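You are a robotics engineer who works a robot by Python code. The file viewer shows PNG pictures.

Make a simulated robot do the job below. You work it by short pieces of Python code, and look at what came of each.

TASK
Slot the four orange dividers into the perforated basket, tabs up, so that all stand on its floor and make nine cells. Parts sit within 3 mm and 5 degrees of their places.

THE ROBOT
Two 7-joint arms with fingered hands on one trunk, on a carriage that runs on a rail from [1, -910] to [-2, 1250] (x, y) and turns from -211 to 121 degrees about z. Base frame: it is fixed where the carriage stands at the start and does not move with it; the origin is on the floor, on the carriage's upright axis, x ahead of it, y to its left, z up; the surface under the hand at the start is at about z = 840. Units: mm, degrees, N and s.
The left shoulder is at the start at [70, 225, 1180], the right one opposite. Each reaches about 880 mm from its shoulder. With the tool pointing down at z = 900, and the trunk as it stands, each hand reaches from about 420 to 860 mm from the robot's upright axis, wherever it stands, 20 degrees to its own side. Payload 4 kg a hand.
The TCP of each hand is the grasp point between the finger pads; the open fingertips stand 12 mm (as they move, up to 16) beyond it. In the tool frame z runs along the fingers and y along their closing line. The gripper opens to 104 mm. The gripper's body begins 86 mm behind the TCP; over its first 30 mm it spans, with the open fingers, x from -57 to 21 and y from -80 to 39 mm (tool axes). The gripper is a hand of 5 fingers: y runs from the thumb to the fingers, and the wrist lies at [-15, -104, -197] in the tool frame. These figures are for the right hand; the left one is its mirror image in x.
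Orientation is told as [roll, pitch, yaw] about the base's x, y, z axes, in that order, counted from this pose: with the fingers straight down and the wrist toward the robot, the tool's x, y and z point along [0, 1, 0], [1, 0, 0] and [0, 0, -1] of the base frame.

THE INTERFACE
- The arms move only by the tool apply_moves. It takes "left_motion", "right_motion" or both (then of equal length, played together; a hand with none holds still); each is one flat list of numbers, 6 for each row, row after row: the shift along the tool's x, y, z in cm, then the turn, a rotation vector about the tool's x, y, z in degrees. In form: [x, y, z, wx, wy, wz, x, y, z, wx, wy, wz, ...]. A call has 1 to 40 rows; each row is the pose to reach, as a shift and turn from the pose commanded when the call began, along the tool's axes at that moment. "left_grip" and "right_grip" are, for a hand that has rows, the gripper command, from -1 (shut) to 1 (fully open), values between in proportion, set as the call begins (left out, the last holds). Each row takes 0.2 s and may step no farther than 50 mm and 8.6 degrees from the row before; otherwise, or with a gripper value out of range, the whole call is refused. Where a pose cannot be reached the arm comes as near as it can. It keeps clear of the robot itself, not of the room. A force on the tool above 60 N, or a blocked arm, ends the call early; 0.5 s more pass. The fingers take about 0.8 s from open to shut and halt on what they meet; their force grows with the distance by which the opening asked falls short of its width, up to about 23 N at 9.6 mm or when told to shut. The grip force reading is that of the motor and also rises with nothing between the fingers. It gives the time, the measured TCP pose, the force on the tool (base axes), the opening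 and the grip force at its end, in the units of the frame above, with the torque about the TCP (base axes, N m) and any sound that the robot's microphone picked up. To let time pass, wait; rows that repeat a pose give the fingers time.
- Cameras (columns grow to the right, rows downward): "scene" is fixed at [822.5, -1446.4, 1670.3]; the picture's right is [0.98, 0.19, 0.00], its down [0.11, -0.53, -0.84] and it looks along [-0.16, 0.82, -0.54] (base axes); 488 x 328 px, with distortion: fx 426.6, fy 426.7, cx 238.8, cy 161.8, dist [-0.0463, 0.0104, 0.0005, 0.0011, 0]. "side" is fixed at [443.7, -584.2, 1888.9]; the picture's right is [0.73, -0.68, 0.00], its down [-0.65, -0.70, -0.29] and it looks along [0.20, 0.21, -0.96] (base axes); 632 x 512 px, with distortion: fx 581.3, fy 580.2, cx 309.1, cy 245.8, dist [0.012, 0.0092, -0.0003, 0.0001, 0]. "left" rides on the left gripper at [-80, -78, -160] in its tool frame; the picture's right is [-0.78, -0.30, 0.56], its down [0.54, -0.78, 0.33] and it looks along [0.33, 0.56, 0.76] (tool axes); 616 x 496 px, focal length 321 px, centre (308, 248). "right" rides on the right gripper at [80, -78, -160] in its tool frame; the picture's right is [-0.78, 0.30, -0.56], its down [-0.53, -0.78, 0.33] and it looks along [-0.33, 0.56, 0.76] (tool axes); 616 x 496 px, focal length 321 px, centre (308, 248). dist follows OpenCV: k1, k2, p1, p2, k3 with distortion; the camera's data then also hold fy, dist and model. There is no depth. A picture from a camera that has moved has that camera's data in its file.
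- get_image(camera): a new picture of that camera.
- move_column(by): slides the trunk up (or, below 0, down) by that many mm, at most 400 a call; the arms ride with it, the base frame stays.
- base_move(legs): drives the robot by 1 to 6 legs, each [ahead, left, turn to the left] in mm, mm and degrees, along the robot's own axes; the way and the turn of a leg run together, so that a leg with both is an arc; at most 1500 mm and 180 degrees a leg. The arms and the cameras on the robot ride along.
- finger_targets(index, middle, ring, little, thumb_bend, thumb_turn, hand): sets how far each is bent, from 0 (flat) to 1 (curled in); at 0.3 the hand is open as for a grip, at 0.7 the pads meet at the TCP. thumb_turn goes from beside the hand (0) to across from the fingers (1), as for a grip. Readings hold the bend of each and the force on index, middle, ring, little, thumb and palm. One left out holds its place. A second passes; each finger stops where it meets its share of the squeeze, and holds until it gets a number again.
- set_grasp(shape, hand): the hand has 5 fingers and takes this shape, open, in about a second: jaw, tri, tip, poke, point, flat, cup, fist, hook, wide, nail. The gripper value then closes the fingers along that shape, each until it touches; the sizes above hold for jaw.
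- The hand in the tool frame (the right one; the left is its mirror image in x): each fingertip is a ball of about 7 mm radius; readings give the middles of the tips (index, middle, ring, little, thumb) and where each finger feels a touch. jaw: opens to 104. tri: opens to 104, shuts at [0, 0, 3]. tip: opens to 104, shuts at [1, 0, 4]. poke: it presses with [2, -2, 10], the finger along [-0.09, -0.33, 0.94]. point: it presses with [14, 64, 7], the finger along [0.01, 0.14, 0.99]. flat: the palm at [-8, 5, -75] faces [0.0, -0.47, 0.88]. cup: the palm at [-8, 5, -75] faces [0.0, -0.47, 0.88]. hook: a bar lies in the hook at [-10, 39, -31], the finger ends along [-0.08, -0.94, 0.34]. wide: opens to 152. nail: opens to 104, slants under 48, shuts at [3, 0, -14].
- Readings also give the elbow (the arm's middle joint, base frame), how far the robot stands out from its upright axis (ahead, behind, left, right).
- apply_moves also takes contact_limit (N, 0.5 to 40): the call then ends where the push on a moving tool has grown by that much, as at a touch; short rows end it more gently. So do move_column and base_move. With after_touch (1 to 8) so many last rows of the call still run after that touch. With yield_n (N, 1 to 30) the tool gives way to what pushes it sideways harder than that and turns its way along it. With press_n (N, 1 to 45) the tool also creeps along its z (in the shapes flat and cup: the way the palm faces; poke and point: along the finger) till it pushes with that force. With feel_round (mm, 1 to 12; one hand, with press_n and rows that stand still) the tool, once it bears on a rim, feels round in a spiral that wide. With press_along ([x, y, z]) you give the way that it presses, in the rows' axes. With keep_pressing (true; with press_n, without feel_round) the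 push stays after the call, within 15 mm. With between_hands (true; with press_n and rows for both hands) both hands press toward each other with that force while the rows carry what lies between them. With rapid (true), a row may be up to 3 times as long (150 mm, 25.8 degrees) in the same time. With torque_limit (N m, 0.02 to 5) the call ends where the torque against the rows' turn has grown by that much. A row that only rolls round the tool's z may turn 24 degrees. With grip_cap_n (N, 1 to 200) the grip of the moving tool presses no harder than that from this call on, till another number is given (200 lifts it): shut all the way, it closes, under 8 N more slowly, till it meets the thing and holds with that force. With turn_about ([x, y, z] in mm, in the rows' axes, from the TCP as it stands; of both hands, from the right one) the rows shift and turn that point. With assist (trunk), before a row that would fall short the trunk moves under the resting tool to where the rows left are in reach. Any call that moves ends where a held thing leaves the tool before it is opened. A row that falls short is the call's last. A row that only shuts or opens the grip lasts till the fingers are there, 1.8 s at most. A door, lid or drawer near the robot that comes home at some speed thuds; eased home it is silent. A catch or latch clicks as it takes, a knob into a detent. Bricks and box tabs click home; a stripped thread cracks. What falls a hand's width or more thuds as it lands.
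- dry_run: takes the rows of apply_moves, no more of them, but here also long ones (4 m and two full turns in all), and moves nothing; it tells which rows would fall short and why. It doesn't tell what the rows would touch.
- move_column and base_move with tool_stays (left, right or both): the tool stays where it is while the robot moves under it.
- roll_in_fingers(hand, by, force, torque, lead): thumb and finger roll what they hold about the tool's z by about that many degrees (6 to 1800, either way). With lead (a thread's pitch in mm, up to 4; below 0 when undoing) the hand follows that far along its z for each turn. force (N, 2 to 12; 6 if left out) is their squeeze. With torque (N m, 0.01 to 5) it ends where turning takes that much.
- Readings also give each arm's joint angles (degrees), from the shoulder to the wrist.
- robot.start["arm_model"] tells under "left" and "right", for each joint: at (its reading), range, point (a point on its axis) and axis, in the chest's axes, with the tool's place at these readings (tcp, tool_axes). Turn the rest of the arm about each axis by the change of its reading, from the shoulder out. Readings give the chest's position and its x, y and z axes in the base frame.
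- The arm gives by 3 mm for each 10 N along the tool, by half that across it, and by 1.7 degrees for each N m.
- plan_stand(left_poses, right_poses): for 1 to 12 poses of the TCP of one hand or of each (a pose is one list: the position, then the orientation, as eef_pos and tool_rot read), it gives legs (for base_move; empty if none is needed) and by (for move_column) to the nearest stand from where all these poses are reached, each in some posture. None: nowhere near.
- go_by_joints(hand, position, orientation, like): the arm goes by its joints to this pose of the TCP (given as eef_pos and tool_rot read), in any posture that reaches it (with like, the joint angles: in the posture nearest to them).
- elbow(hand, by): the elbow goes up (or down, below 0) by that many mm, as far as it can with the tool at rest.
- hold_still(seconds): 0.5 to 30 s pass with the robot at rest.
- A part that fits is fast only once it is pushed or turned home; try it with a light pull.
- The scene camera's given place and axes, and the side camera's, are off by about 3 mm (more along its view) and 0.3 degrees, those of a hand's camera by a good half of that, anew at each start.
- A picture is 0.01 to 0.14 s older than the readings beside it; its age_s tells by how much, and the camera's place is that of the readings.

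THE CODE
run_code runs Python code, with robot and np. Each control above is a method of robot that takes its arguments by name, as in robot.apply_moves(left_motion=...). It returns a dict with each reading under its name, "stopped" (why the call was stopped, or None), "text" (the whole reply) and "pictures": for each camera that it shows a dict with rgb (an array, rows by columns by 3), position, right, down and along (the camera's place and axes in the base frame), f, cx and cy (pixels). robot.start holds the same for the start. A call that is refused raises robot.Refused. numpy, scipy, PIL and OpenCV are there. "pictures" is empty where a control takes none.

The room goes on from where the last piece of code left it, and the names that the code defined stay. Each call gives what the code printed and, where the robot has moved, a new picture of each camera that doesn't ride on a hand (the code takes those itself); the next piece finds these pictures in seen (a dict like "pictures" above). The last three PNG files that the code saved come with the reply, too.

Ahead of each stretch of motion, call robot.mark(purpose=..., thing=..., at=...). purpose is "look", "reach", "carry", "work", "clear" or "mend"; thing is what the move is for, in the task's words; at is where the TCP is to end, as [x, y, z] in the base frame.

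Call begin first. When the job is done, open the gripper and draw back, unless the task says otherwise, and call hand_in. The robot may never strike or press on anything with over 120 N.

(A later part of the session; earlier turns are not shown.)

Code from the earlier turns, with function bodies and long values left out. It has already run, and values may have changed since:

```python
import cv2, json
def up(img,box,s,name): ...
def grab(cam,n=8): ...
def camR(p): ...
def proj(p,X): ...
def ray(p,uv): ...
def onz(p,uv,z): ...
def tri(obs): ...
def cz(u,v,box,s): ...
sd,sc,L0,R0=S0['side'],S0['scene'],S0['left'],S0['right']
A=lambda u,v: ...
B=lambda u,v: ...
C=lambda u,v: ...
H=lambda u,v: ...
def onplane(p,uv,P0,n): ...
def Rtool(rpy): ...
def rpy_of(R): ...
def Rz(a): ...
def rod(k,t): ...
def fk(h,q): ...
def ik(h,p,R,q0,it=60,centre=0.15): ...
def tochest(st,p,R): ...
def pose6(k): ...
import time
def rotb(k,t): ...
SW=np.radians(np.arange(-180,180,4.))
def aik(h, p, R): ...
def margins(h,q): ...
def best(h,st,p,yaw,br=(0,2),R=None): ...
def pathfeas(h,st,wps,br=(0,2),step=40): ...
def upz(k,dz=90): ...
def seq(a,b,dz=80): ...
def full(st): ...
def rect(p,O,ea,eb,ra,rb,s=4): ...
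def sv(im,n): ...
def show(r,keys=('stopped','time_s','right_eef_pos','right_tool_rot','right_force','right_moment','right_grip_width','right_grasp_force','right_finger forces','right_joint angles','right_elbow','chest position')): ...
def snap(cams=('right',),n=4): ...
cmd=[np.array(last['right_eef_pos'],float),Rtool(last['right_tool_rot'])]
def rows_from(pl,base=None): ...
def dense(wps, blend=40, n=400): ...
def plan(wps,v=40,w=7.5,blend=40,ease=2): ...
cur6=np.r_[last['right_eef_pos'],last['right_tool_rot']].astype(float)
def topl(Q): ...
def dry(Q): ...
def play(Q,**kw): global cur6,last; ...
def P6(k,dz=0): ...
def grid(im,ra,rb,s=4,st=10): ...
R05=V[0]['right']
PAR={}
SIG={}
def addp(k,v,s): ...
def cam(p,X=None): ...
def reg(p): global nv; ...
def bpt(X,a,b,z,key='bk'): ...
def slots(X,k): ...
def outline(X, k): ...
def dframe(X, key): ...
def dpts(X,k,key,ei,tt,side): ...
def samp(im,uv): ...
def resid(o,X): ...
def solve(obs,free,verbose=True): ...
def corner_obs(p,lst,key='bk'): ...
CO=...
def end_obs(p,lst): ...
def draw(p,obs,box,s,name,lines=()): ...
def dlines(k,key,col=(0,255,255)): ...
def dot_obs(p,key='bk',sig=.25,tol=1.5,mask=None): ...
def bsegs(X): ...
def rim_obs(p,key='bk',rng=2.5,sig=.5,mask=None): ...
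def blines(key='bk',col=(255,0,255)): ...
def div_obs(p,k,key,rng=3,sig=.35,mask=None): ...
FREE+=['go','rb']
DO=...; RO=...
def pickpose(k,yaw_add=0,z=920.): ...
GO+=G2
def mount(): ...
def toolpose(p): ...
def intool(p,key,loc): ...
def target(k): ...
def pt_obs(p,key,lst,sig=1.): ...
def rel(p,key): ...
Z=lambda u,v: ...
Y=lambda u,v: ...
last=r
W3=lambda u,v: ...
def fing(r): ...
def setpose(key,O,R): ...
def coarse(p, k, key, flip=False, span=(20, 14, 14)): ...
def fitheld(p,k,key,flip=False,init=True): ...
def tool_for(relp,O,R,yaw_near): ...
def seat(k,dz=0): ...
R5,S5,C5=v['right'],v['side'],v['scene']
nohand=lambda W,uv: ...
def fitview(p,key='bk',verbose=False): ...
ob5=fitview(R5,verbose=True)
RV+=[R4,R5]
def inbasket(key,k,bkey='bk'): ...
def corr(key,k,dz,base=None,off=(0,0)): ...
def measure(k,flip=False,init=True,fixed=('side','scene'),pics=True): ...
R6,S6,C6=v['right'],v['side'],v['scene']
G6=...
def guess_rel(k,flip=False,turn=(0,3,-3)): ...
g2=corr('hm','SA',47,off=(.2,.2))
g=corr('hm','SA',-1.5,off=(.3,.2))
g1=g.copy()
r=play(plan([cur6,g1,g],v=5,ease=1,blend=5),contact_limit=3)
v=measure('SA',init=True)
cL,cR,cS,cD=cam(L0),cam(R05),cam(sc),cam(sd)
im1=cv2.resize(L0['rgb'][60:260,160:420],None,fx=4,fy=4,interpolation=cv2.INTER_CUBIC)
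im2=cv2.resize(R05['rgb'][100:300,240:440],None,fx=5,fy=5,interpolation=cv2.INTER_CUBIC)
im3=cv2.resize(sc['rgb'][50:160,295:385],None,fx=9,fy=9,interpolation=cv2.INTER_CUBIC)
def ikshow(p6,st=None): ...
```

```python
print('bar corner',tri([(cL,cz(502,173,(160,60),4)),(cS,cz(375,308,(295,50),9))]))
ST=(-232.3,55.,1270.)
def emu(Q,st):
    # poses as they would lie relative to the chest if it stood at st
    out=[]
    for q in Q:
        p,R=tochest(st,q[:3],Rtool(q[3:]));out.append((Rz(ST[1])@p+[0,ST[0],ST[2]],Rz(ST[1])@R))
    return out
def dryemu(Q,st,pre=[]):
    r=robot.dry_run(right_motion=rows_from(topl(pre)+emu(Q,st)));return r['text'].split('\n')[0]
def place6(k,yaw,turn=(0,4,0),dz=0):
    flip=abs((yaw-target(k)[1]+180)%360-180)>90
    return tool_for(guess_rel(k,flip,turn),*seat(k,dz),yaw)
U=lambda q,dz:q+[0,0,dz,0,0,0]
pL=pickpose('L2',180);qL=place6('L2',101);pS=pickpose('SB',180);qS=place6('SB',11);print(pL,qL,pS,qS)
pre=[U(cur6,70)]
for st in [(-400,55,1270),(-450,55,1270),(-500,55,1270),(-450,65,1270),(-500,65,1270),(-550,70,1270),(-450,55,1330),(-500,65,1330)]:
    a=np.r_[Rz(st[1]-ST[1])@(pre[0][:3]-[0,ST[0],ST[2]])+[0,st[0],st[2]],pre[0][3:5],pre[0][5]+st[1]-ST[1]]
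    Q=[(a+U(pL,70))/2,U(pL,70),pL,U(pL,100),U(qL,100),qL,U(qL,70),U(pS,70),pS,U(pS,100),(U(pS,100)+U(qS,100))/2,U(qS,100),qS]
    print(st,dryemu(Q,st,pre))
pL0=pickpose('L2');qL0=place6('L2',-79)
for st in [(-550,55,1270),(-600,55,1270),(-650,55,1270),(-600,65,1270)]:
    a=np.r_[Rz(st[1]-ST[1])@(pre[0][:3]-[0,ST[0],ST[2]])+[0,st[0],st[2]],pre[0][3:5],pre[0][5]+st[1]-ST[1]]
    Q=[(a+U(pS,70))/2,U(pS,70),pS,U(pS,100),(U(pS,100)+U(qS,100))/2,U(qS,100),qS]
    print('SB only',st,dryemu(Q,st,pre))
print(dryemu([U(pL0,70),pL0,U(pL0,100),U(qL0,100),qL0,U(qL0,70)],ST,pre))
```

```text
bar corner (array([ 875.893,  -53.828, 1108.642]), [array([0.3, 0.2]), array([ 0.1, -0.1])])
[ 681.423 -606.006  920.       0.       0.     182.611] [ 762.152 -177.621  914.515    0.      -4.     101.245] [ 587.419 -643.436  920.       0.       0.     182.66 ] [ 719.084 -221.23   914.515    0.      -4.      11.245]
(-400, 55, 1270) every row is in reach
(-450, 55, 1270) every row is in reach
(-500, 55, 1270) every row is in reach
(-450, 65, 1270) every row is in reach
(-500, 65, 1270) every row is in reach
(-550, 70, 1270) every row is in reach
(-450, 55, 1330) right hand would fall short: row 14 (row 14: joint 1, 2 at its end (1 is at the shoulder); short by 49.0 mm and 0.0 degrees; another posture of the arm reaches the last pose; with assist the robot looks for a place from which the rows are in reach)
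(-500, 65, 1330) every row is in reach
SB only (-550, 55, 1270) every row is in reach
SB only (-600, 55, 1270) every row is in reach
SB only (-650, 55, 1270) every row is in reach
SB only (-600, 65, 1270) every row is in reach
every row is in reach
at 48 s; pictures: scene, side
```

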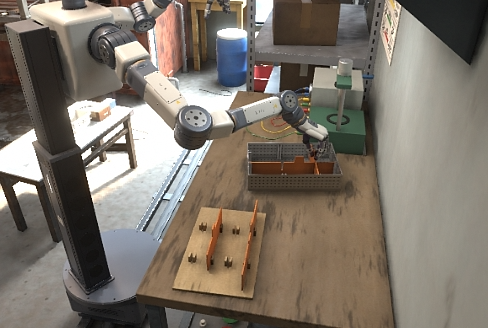

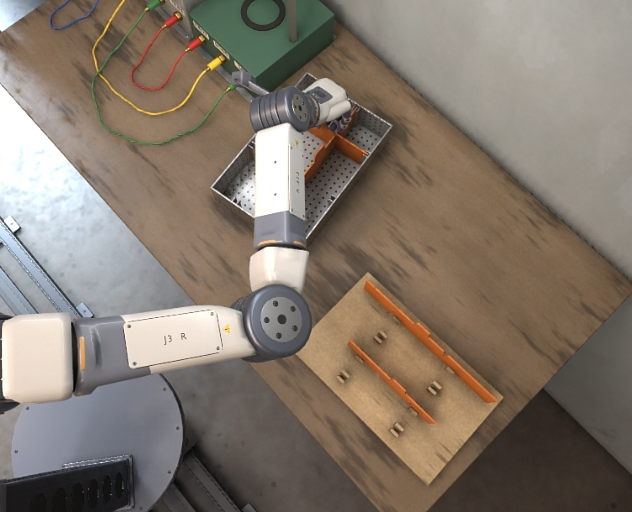

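```python
def mbest(st,p6):
    q,e=aik('right',*tochest(st,p6[:3],Rtool(p6[3:])))
    if q is None: return -99
    q=q[:,(0,2)].reshape(-1,7);m=margins('right',q);m[(q[:,4]<0)|(q[:,5]>0)]=-99
    i=m.argmax();return int(m[i]),int(q[i,3])
for st in [(-380,55,1270),(-400,55,1270),(-425,55,1270),(-450,55,1270),(-475,55,1270),(-450,65,1270),(-500,65,1270)]:
    print(st,'pL',mbest(st,pL),mbest(st,U(pL,100)),'qL',mbest(st,qL),mbest(st,qL+[0,0,0,3,-1,8]),mbest(st,U(qL,100)),'pS',mbest(st,pS),mbest(st,U(pS,100)),'qS',mbest(st,qS))
for st in [(-400,55,1270),(-425,55,1270),(-450,55,1270)]:
    a=np.r_[pre[0][:3]+[0,st[0]-ST[0],0],pre[0][3:]]
    for dy,dr in ((8,3),(-8,-3),(8,-3)):
        d=np.array([0,0,0,dr,-1,dy])
        Q=[(a+U(pL,70))/2,U(pL,70),pL,U(pL,105),U(qL,105)+d,qL+d,U(qL,70),U(pS,70),pS,U(pS,105),(U(pS,105)+U(qS,105))/2,U(qS,105)+d,qS+d]
        print(st,dy,dr,dryemu(Q,st,pre))
```

```text
(-380, 55, 1270) pL (6, 58) (7, 64) qL (45, 47) (28, 30) (46, 56) pS (12, 83) (12, 88) qS (44, 99)
(-400, 55, 1270) pL (9, 59) (8, 66) qL (42, 44) (23, 25) (46, 53) pS (15, 84) (14, 90) qS (47, 96)
(-425, 55, 1270) pL (11, 61) (11, 67) qL (38, 40) (11, 13) (47, 50) pS (18, 86) (16, 92) qS (49, 94)
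(-450, 55, 1270) pL (13, 62) (13, 68) qL (32, 34) -99 (43, 45) pS (21, 88) (19, 93) qS (50, 90)
(-475, 55, 1270) pL (16, 63) (14, 69) qL (24, 26) -99 (38, 40) pS (23, 89) (21, 94) qS (49, 87)
(-450, 65, 1270) pL (11, 63) (11, 69) qL (45, 47) (28, 30) (48, 56) pS (17, 87) (15, 93) qS (46, 97)
(-500, 65, 1270) pL (16, 66) (15, 72) qL (35, 37) -99 (46, 48) pS (22, 91) (20, 96) qS (49, 91)
(-400, 55, 1270) 8 3 every row is in reach
(-400, 55, 1270) -8 -3 every row is in reach
(-400, 55, 1270) 8 -3 every row is in reach
(-425, 55, 1270) 8 3 every row is in reach
(-425, 55, 1270) -8 -3 every row is in reach
(-425, 55, 1270) 8 -3 every row is in reach
(-450, 55, 1270) 8 3 right hand would fall short: row 7 (row 7: joint 4 at its end (1 is at the shoulder); short by 24.0 mm and 0.0 degrees; another posture of the arm reaches the last pose; with assist the robot looks for a place from which the rows are in reach)
(-450, 55, 1270) -8 -3 every row is in reach
(-450, 55, 1270) 8 -3 every row is in reach
at 48 s; pictures: scene, side
```

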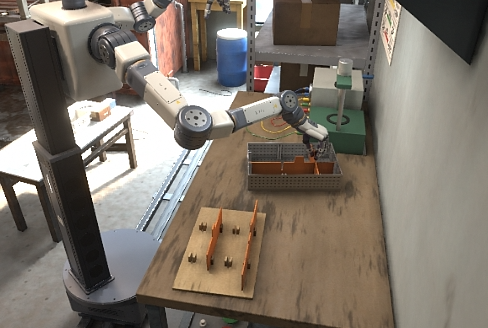

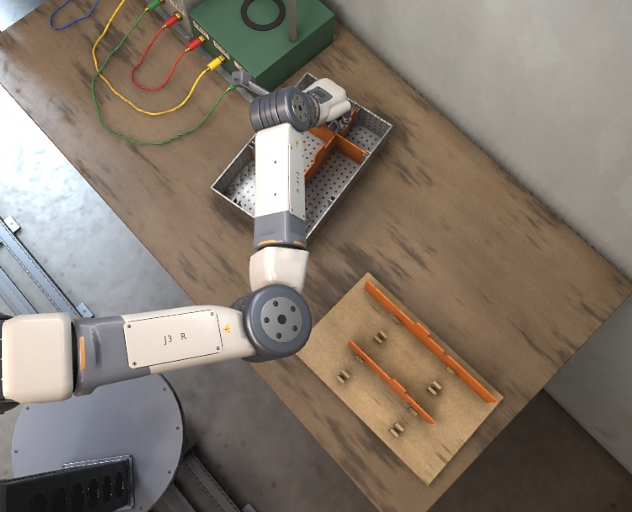

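```python
robot.mark(purpose='clear',thing='short orange divider with one slot up and one down',at=(cur6[:3]+[0,0,70]).tolist())
r=play([cur6+[0,0,.5,0,0,0]],right_grip=-0.4)
top=cur6+[0,0,72,0,0,0];top[3:5]=0;top[5]=12
r=play(plan([cur6,top],v=28,ease=1))
robot.mark(purpose='reach',thing='long orange divider with one slot up and one down',at=pL[:3].tolist())
d=-173.;hd=np.radians(last['robot x, y, heading'][2]);ch0=np.array(last['robot x, y, heading'])
r=robot.base_move(legs=[[d*np.sin(hd),d*np.cos(hd),0]]);last=r;show(r);print(ch0,r['robot x, y, heading'],cur6)
v=snap(('right','side','scene'),n=3);R7,S7,C7=v['right'],v['side'],v['scene']
draw(R7,[],(0,0,616,496),2,'b.png',blines());draw(S7,[],(190,55,410,275),5,'a.png',blines());
```

```text
{'stopped': None, 'time_s': 49.3, 'eef_pos': [827.6, -200.2, 914.7], 'tool_rot': [-1.6, -3.8, 8.1], 'force': [-0.1, 0.3, 0.3], 'moment': [-0.01, 0.0, 0.01], 'grip_width': 30.5, 'grasp_force': 0.1, 'finger forces': [0.0, 0.0, 0.0, 0.0, 0.1, 0.0], 'joint angles': [3.3, 61.6, 0.9, 82.8, 31.3, -61.4, 47.2], 'elbow': [486.8, -454.3, 1110.1], 'chest position': [1.0, -232.1, 1271.2]}
   > right joints allow a turn about the tool's z of: [110.0, -100.0]
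{'stopped': None, 'time_s': 50.6, 'eef_pos': [828.6, -199.5, 985.7], 'tool_rot': [0.1, -0.2, 12.0], 'force': [0.6, 0.1, 0.2], 'moment': [-0.02, 0.0, 0.0], 'grip_width': 30.6, 'grasp_force': 0.0, 'finger forces': [0.0, 0.0, 0.0, 0.0, 0.1, 0.0], 'joint angles': [5.7, 68.0, 4.8, 84.4, 44.5, -68.0, 38.7], 'elbow': [500.1, -458.1, 1146.6], 'chest position': [0.9, -232.1, 1271.2]}
   > right joints allow a turn about the tool's z of: [120.0, -100.0]
{'stopped': None, 'time_s': 52.5, 'eef_pos': [827.2, -375.7, 986.1], 'tool_rot': [0.0, -0.2, 11.9], 'force': [-0.6, 0.1, -0.8], 'moment': [0.03, -0.01, 0.04], 'grip_width': 30.6, 'grasp_force': 0.0, 'finger forces': [0.1, 0.0, 0.0, 0.1, 0.0, 0.0], 'joint angles': [5.5, 68.0, 4.8, 84.5, 44.4, -68.0, 38.9], 'elbow': [499.1, -632.5, 1147.0], 'chest position': [0.9, -405.1, 1270.8]}
[  -0.7 -232.8   55. ] [2.5, -407.5, 54.6] [ 827.527 -200.295  985.963    0.       0.      12.   ]
at 52 s; pictures: scene, side, b.png, a.png
```

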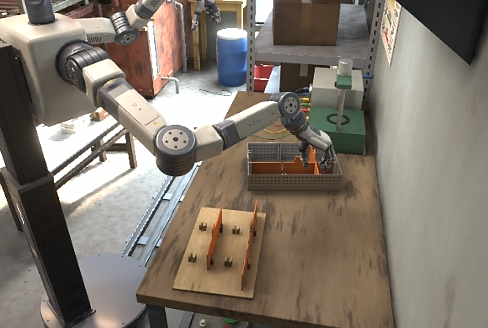

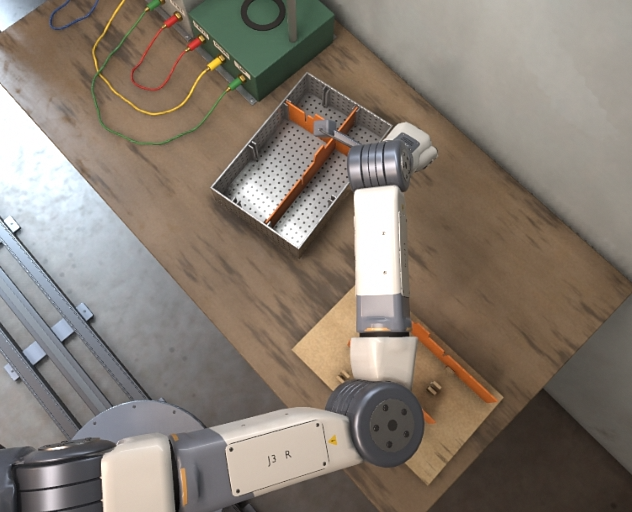

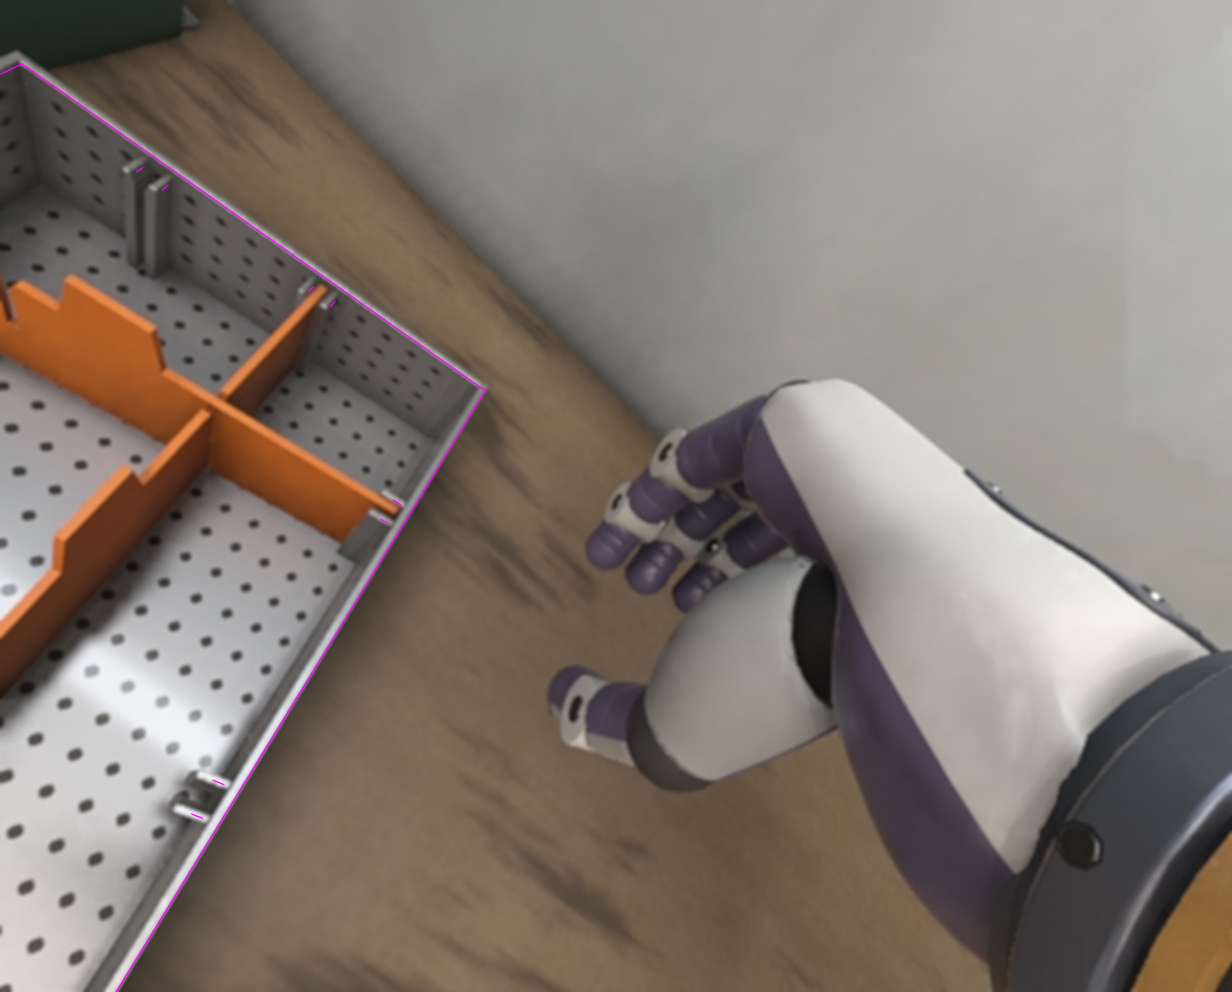

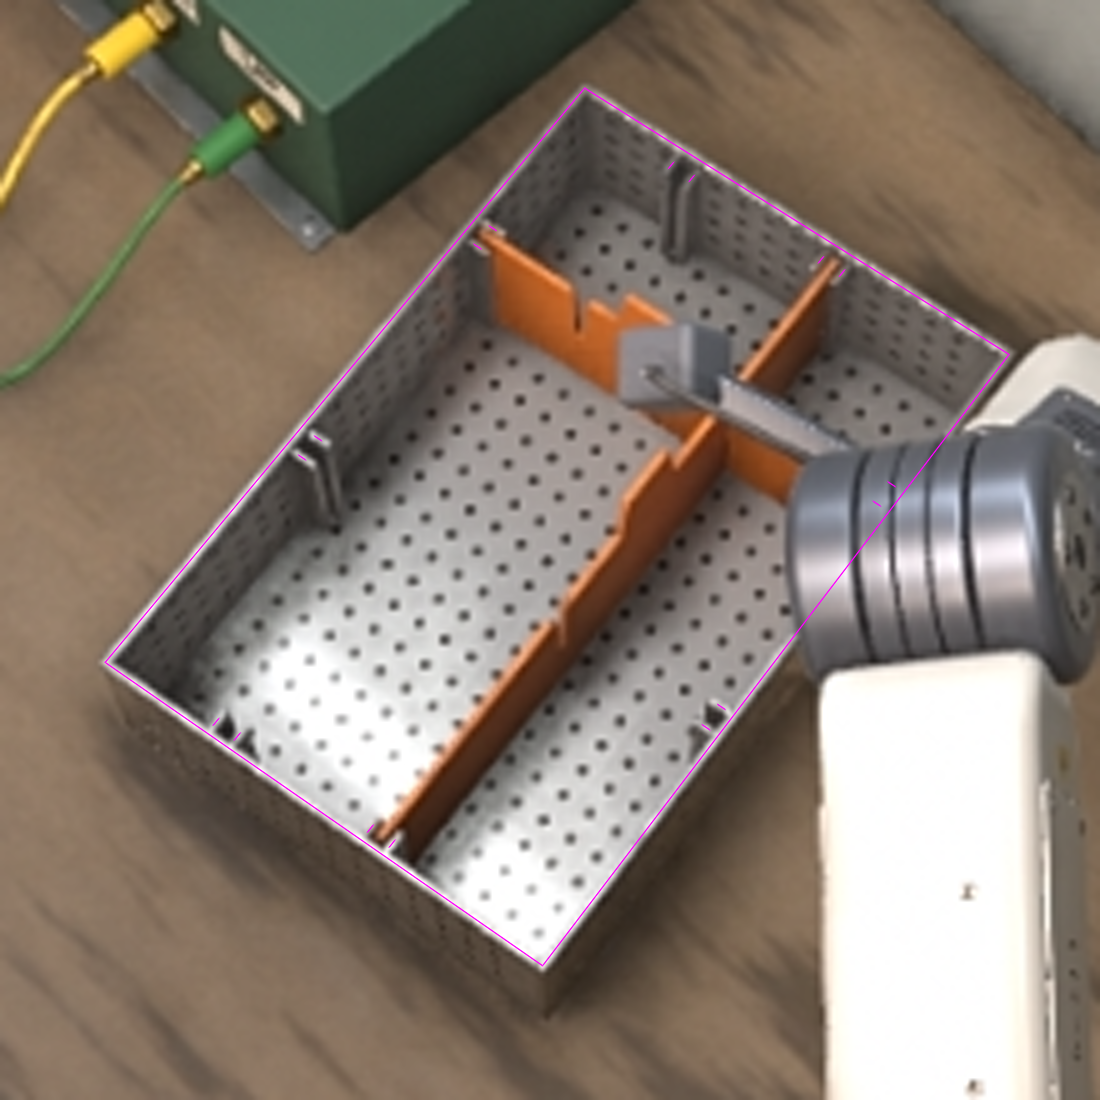

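```python
ob7=fitview(R7,verbose=True);RV.append(R7);t,Rt=toolpose(R7);print(t,rpy_of(Rt))
O,R=seat('SA');setpose('sSA',O,R);SIG['sSA']=np.array([2,2,2,.3,1.5,1.])
def noend(key,k):
    def m(W,uv):
        O,R=dframe(PAR,key);l=R.T@(W-O);return abs(l[1])<PAR['dd'][0 if k[0]=='L' else 1]-12
    return m
for rg in (3,2): os_=[div_obs(p,k,'s'+k,rng=rg,mask=noend('s'+k,k)) for p in (R7,S7,C7) for k in ('SA','L1')];solve(os_,['sSA','sL1'],verbose=rg==2)
inbasket('sSA','SA');inbasket('sL1','L1')
cur6=np.r_[(t+R7['tcp'])/2,0,0,(rpy_of(Rt)[2]+R7['rpy'][2])/2];cmd[0]=cur6[:3].copy();cmd[1]=Rtool(cur6[3:]);ST=(-405.3,54.9,1270.8);print(cur6)
pL=pickpose('L2',180)
Q=plan([cur6,U(pL,62),U(pL,25)],v=35,w=8.2,blend=25,ease=2);print(len(Q));dry(Q)
r=play(Q,right_grip=-0.35)
v=snap(('right','side','scene'),n=3);R8=v['right'];reg(R8)
draw(R8,[],(0,100,480,496),2,'b.png',dlines('L2','rL2'));
```

```text
v17 [ 0.17  1.14  1.21  0.04 -0.09  0.02] +- [0.19 0.21 0.14 0.03 0.04 0.03]
[('right', 'dots', 103, 0.11), ('right', 'rim', 59, 0.12)]
[ 828.09  -375.357  986.194] [-0.028 -0.219 11.828]
sSA [ 829.57 -214.32  841.91    0.06    0.03   11.36] +- [0.26 0.53 0.86 0.27 0.11 0.13]
sL1 [ 759.5  -251.09  842.96   -0.08   -0.54  101.3 ] +- [0.32 0.17 0.4  0.25 0.12 0.07]
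[('right', 'SA', 51, 0.1), ('right', 'L1', 27, 0.16), ('side', 'SA', 29, 0.05), ('side', 'L1', 47, 0.17), ('scene', 'SA', 29, 0.78), ('scene', 'L1', 26, 0.12)]
sSA off seat (across, along, height): {'bot+': [1.3, 0.6, -1.4], 'bot-': [1.7, 0.6, -1.6], 'top+': [1.3, 0.6, 58.6], 'top-': [1.7, 0.6, 58.4]} turn [0.06 0.03 0.12]
sL1 off seat (across, along, height): {'bot+': [0.3, -0.6, -0.7], 'bot-': [0.6, -0.6, -0.3], 'top+': [-0.2, -0.5, 59.3], 'top-': [0.0, -0.5, 59.7]} turn [-0.08 -0.54  0.06]
[ 827.645 -375.528  986.147    0.       0.      11.864]
24
every row is in reach
right fingertips at the last pose, as now bent (base frame): [[660.0, -611.0, 941.0], [658.0, -594.0, 941.0], [657.0, -578.0, 945.0], [655.0, -562.0, 957.0], [706.0, -603.0, 942.0]]
{'stopped': None, 'time_s': 57.6, 'eef_pos': [681.1, -604.4, 945.8], 'tool_rot': [-0.1, 0.0, -177.2], 'force': [-0.2, 0.1, 0.5], 'moment': [0.0, 0.0, 0.0], 'grip_width': 33.0, 'grasp_force': 0.0, 'finger forces': [0.0, 0.1, 0.0, 0.0, 0.1, 0.1], 'joint angles': [-39.0, 80.8, 25.9, 62.5, 102.1, -109.6, -159.9], 'elbow': [489.9, -684.7, 1225.2], 'chest position': [-0.1, -403.7, 1274.1]}
   > right joints allow a turn about the tool's z of: [320.0, -10.0]
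at 58 s; pictures: scene, side, b.png
```

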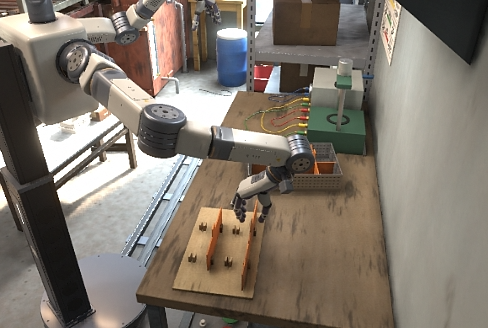

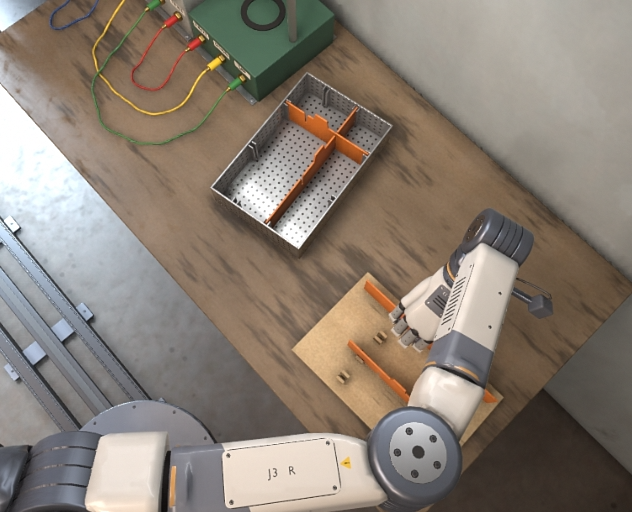

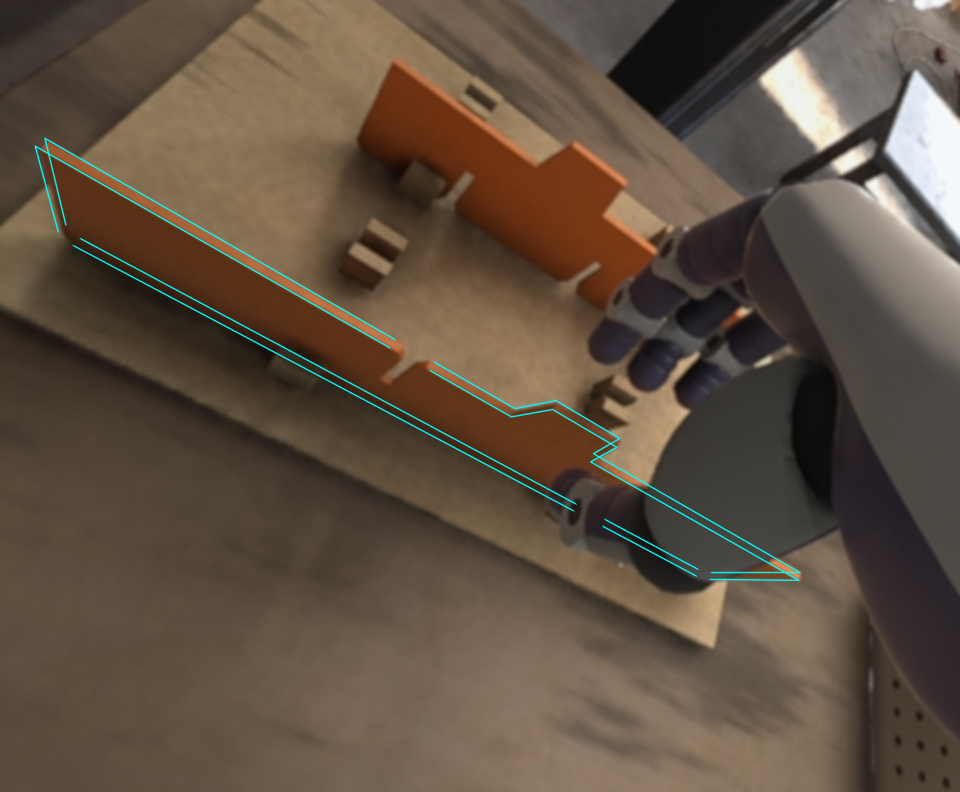

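```python
for it in range(2):
    G8=[div_obs(R8,k,'r'+k,rng=4-2*it,mask=nohand) for k in ['SB','L2']];solve(G8,[R8['vid']],verbose=it==1)
RV.append(R8);print(toolpose(R8)[0],intool(R8,'rL2',[0,20,81.7]))
old={k:v_.copy() for k,v_ in PAR.items()}
for k in PAR:
    if k[0]=='v': SIG[k]=np.array([.7,.7,.7,.08,.08,.08])
ALL=CO+DO+GO+RO+G6+G8+ob5+ob7
FREE2=FREE+[p['vid'] for p in (R5,R6,R7,R8)]
t0=time.time();solve(ALL,FREE2);print(time.time()-t0)
print(toolpose(R8)[0],rpy_of(toolpose(R8)[1]),cur6,intool(R8,'rL2',[0,20,81.7]))
```

```text
v18 [-0.46 -0.8  -0.87  0.06  0.07 -0.09] +- [0.26 0.22 0.13 0.05 0.05 0.04]
[('right', 'SB', 43, 0.14), ('right', 'L2', 46, 0.15)]
[ 682.02  -605.842  945.262] [-2.362  0.694 14.621]
side [ 0.08  4.84  2.23 -0.04  0.09 -0.  ] +- [1.02 1.   1.38 0.05 0.05 0.06]
scene [-1.36 -1.15 -4.35  0.06  0.25  0.16] +- [1.88 2.31 2.07 0.1  0.08 0.1 ]
left [-0.55 -0.6   3.77  0.16 -0.14  0.04] +- [0.97 0.88 1.12 0.09 0.09 0.09]
right [-0.89 -1.01 -2.06  0.15  0.1  -0.04] +- [0.72 0.51 0.92 0.05 0.04 0.05]
bk [ 754.21 -228.88   11.29] +- [0.44 0.43 0.06]
bd [843.64  12.5  905.84 149.68  99.82] +- [1.25 0.01 1.23 0.18 0.12]
dd [144.22  94.7   59.42   3.13  22.17  16.67  12.85] +- [0.18 0.13 0.18 0.05 0.09 0.11 0.1 ]
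sl [-34.95  74.97 -22.04  48.  ] +- [0.09 0.13 0.09 0.11]
rz [848.91] +- [1.26]
rL1 [ 634.37 -624.96    2.7     0.03] +- [0.37 0.38 0.06 0.07]
rL2 [ 682.24 -622.64    2.67   -0.03] +- [0.38 0.39 0.06 0.08]
rSA [ 538.22 -629.5     2.7     0.28] +- [0.38 0.39 0.07 0.05]
rSB [ 586.48 -627.25    2.7     0.06] +- [0.37 0.38 0.07 0.06]
v1 [-0.09 -0.1   0.3   0.03 -0.02  0.01] +- [0.66 0.66 0.68 0.07 0.07 0.07]
v2 [-0.47  1.11 -0.25 -0.01 -0.05  0.02] +- [0.41 0.41 0.42 0.04 0.04 0.04]
v3 [ 0.12 -0.63 -0.04 -0.09 -0.09  0.05] +- [0.51 0.53 0.42 0.05 0.05 0.04]
v4 [-0.02 -0.65 -0.33 -0.05  0.16 -0.17] +- [0.36 0.35 0.32 0.04 0.05 0.04]
go [ 0.64 -2.56] +- [0.06 0.05]
rb [  4.86 902.24   2.4 ] +- [0.04 1.24 0.01]
v5 [-0.48 -0.36 -0.52  0.    0.07  0.04] +- [0.34 0.35 0.33 0.04 0.05 0.04]
v8 [-0.83  0.49  0.79  0.1  -0.04  0.01] +- [0.44 0.48 0.41 0.04 0.05 0.04]
v12 [ 1.28 -0.83  0.1   0.03  0.01  0.09] +- [0.38 0.38 0.34 0.05 0.05 0.04]
v17 [-0.01  0.91  0.73 -0.   -0.04  0.01] +- [0.39 0.41 0.37 0.04 0.05 0.04]
v18 [ 0.26 -0.2  -0.63  0.04  0.01 -0.05] +- [0.54 0.57 0.44 0.06 0.06 0.05]
[('side', 'corn', 4, 0.14), ('scene', 'corn', 4, 0.28), ('right', 'corn', 3, 0.45), ('left', 'corn', 3, 0.6), ('right', 'corn', 2, 0.52), ('side', 'dots', 298, 0.05), ('left', 'dots', 260, 0.06), ('right', 'dots', 265, 0.07), ('right', 'dots', 224, 0.07), ('side', 'L1', 129, 0.15), ('side', 'L2', 131, 0.08), ('side', 'SA', 88, 0.14), ('side', 'SB', 87, 0.11), ('scene', 'L1', 90, 0.11), ('scene', 'L2', 13, 0.39), ('scene', 'SA', 71, 0.18), ('scene', 'SB', 52, 0.15), ('right', 'L1', 46, 0.22), ('right', 'L2', 36, 0.19), ('right', 'SA', 39, 0.13), ('right', 'SB', 41, 0.13), ('right', 'L1', 91, 0.1), ('right', 'L2', 90, 0.07), ('right', 'SA', 39, 0.11), ('right', 'SB', 86, 0.18), ('right', 'L1', 91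, 0.1), ('right', 'L2', 75, 0.09), ('right', 'SA', 32, 0.11), ('right', 'SB', 81, 0.13), ('side', 'rim', 116, 0.08), ('scene', 'rim', 88, 0.24), ('left', 'rim', 88, 0.1), ('right', 'rim', 93, 0.08), ('right', 'rim', 83, 0.07), ('right', 'SA', 50, 0.11), ('right', 'SB', 44, 0.12), ('right', 'L2', 79, 0.1), ('right', 'SB', 43, 0.11), ('right', 'L2', 46, 0.13), ('right', 'dots', 189, 0.1), ('right', 'rim', 76, 0.14), ('right', 'dots', 103, 0.11), ('right', 'rim', 59, 0.09)]
7.493033170700073
[ 681.98  -604.718  945.416] [  -0.077    0.216 -177.328] [ 681.423 -606.006  945.       0.       0.     182.611] [-2.061  0.675 14.809]
at 58 s; pictures: none, as the robot has not moved
```

```python
def grip_goal(p,k):
    tc=np.mean([s[0] for s in slots(PAR,k)]);e=intool(p,'r'+k,[0,tc,81.7])-[-2.5,0,-10.7]
    g=cur6.copy();g[:3]+=Rtool(cur6[3:])@e;return g
g=grip_goal(R8,'L2');print(g)
r=play(plan([cur6,g],v=14,ease=1))
r=play([cur6],right_grip=-1,grip_cap_n=9);fing(r)
v=snap(('right',),n=2);draw(v['right'],[],(0,130,460,430),2,'b.png',dlines('L2','rL2'));
```

```text
[ 680.768 -606.463  919.491    0.       0.     182.611]
{'stopped': None, 'time_s': 58.8, 'eef_pos': [681.5, -603.8, 919.4], 'tool_rot': [-0.1, 0.3, -177.3], 'force': [-0.6, 0.3, -0.7], 'moment': [0.0, 0.01, 0.03], 'grip_width': 33.0, 'grasp_force': 0.0, 'finger forces': [0.0, 0.1, 0.0, 0.0, 0.0, 0.1], 'joint angles': [-35.3, 84.8, 10.9, 60.2, 110.1, -101.8, -162.8], 'elbow': [501.1, -670.1, 1242.1], 'chest position': [-0.3, -405.4, 1275.2]}
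   > right joints allow a turn about the tool's z of: [320.0, -10.0]
{'stopped': None, 'time_s': 60.6, 'eef_pos': [681.6, -603.9, 919.1], 'tool_rot': [-0.1, 0.2, -177.3], 'force': [-0.7, -0.1, -0.1], 'moment': [-0.02, 0.02, 0.02], 'grip_width': 0.0, 'grasp_force': 9.1, 'finger forces': [4.2, 2.5, 0.0, 0.0, 6.6, 0.0], 'joint angles': [-35.4, 84.7, 10.9, 60.2, 110.1, -101.8, -162.9], 'elbow': [501.9, -672.2, 1242.4], 'chest position': [-0.0, -405.3, 1275.2]}
   > right joints allow a turn about the tool's z of: [320.0, -10.0]
t 60.6 tips [[5.4, 5.3, 3.8], [-11.1, 5.3, 4.5], [-27.8, -0.1, 1.6], [0.2, -8.9, 2.6]] yaw 0.0 F [4.2, 2.5, 0.0, 0.0, 6.6, 0.0] touch [[5.6, 0.3, 3.6], [-10.5, -0.5, 4.3], None, None, [0.1, -2.9, 1.9]] bend [0.7, 0.7, 0.72, 0.72, 0.68, 1.0]
at 61 s; pictures: scene, side, b.png
```

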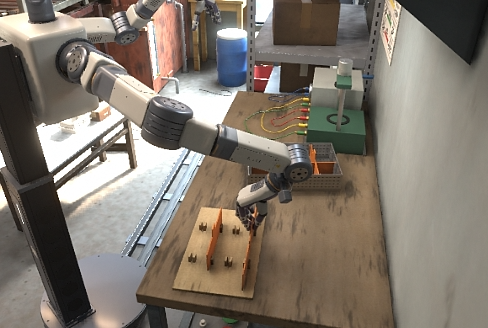

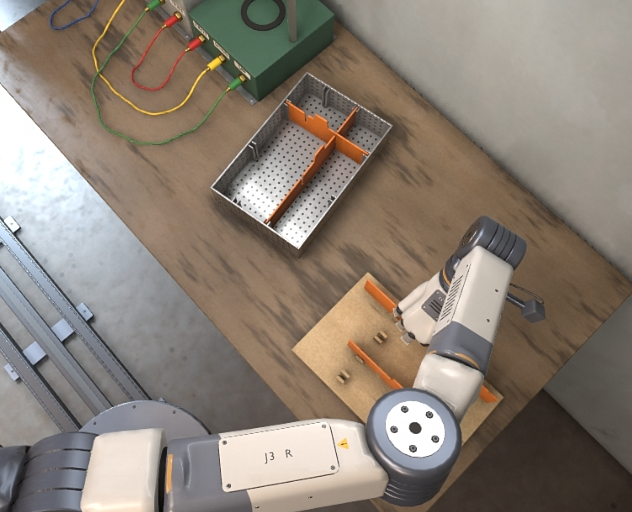

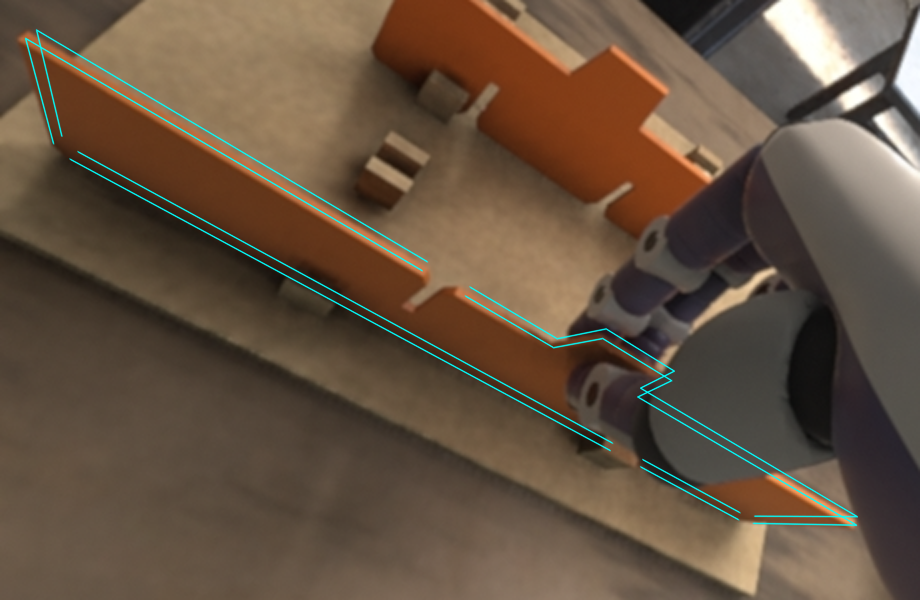

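```python
REL=guess_rel('L2',True,(-3,4,0));hv=tool_for(REL,*seat('L2',88),101);print(hv)
a=U(cur6,112);b=hv.copy();b[2]=a[2]
Q=plan([cur6,a,b,hv],v=30,w=6,blend=[25,20],ease=3);print(len(Q));dry(Q)
robot.mark(purpose='carry',thing='long orange divider with one slot up and one down',at=tool_for(REL,*seat('L2',0),101)[:3].tolist())
r=play(Q);fing(r)
v=measure('L2',flip=True)
draw(v['side'],[],(190,55,410,275),5,'a.png',dlines('L2','h'));
```

```text
[ 761.097 -176.778 1002.876    3.007   -3.995  101.083]
22
right hand would fall short: row 5, 6, 18, 19, 20, 21, 22 (row 5: joint 1, 6 at its end (1 is at the shoulder); short by 21.0 mm and 0.0 degrees; another posture of the arm reaches the last pose; with assist the robot looks for a place from which the rows are in reach)
right fingertips at the last pose, as now bent (base frame): [[754.0, -171.0, 1000.0], [771.0, -168.0, 999.0], [789.0, -169.0, 1001.0], [804.0, -165.0, 1013.0], [763.0, -184.0, 999.0]]
{'stopped': None, 'time_s': 62.2, 'eef_pos': [682.4, -602.3, 1000.9], 'tool_rot': [-0.1, 0.2, -177.9], 'force': [0.1, -0.2, -1.0], 'moment': [0.0, 0.03, -0.01], 'grip_width': 0.0, 'grasp_force': 9.1, 'finger forces': [4.9, 2.9, 0.1, 0.0, 7.7, 0.0], 'joint angles': [-65.0, 81.5, 57.5, 66.4, 104.0, -115.5, -156.2], 'elbow': [487.1, -694.8, 1245.1], 'chest position': [1.2, -405.0, 1270.1]}
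   > right hand out of reach, approached as far as the arm can: row 5 (row 5: joint 1, 6 at its end (1 is at the shoulder); short by 22.0 mm and 0.0 degrees)
   > right joints allow a turn about the tool's z of: [280.0, 0.0]
t 62.2 tips [[5.7, 3.3, 3.9], [-11.4, 3.8, 3.7], [-27.2, 0.4, 0.9], [0.2, -8.9, 2.6]] yaw -1.7 F [4.9, 2.9, 0.1, 0.0, 7.7, 0.0] touch [[5.9, 0.4, 3.1], [-11.4, -0.4, 4.1], None, None, [-0.2, -3.9, 4.1]] bend [0.7, 0.71, 0.72, 0.72, 0.69, 1.0]
view [-0.01 -0.14  0.06 -0.03 -0.02  0.03] [1, 4] [np.float64(0.09), np.float64(0.12)]
h [ 688.39 -619.18  930.8     1.2    -4.     -0.1 ] n 110 res 0.14 | in tool: turn [ 1.01 -3.76 -2.25] tab top [ -2.2  -1.4 -12. ]
h off seat (across, along, height): {'bot+': [276.5, -256.9, 90.2], 'bot-': [559.2, -25.0, 84.2], 'top+': [276.9, -261.3, 150.0], 'top-': [559.6, -29.4, 144.0]} turn [ 1.2 -4.  78.6]
[43, 73] hs off seat (across, along, height): {'bot+': [276.3, -256.7, 88.8], 'bot-': [559.0, -25.2, 83.5], 'top+': [276.5, -261.1, 148.6], 'top-': [559.2, -29.6, 143.3]} turn [ 1.06 -4.09 78.54]
at 62 s; pictures: scene, side, b.png, a.png
```

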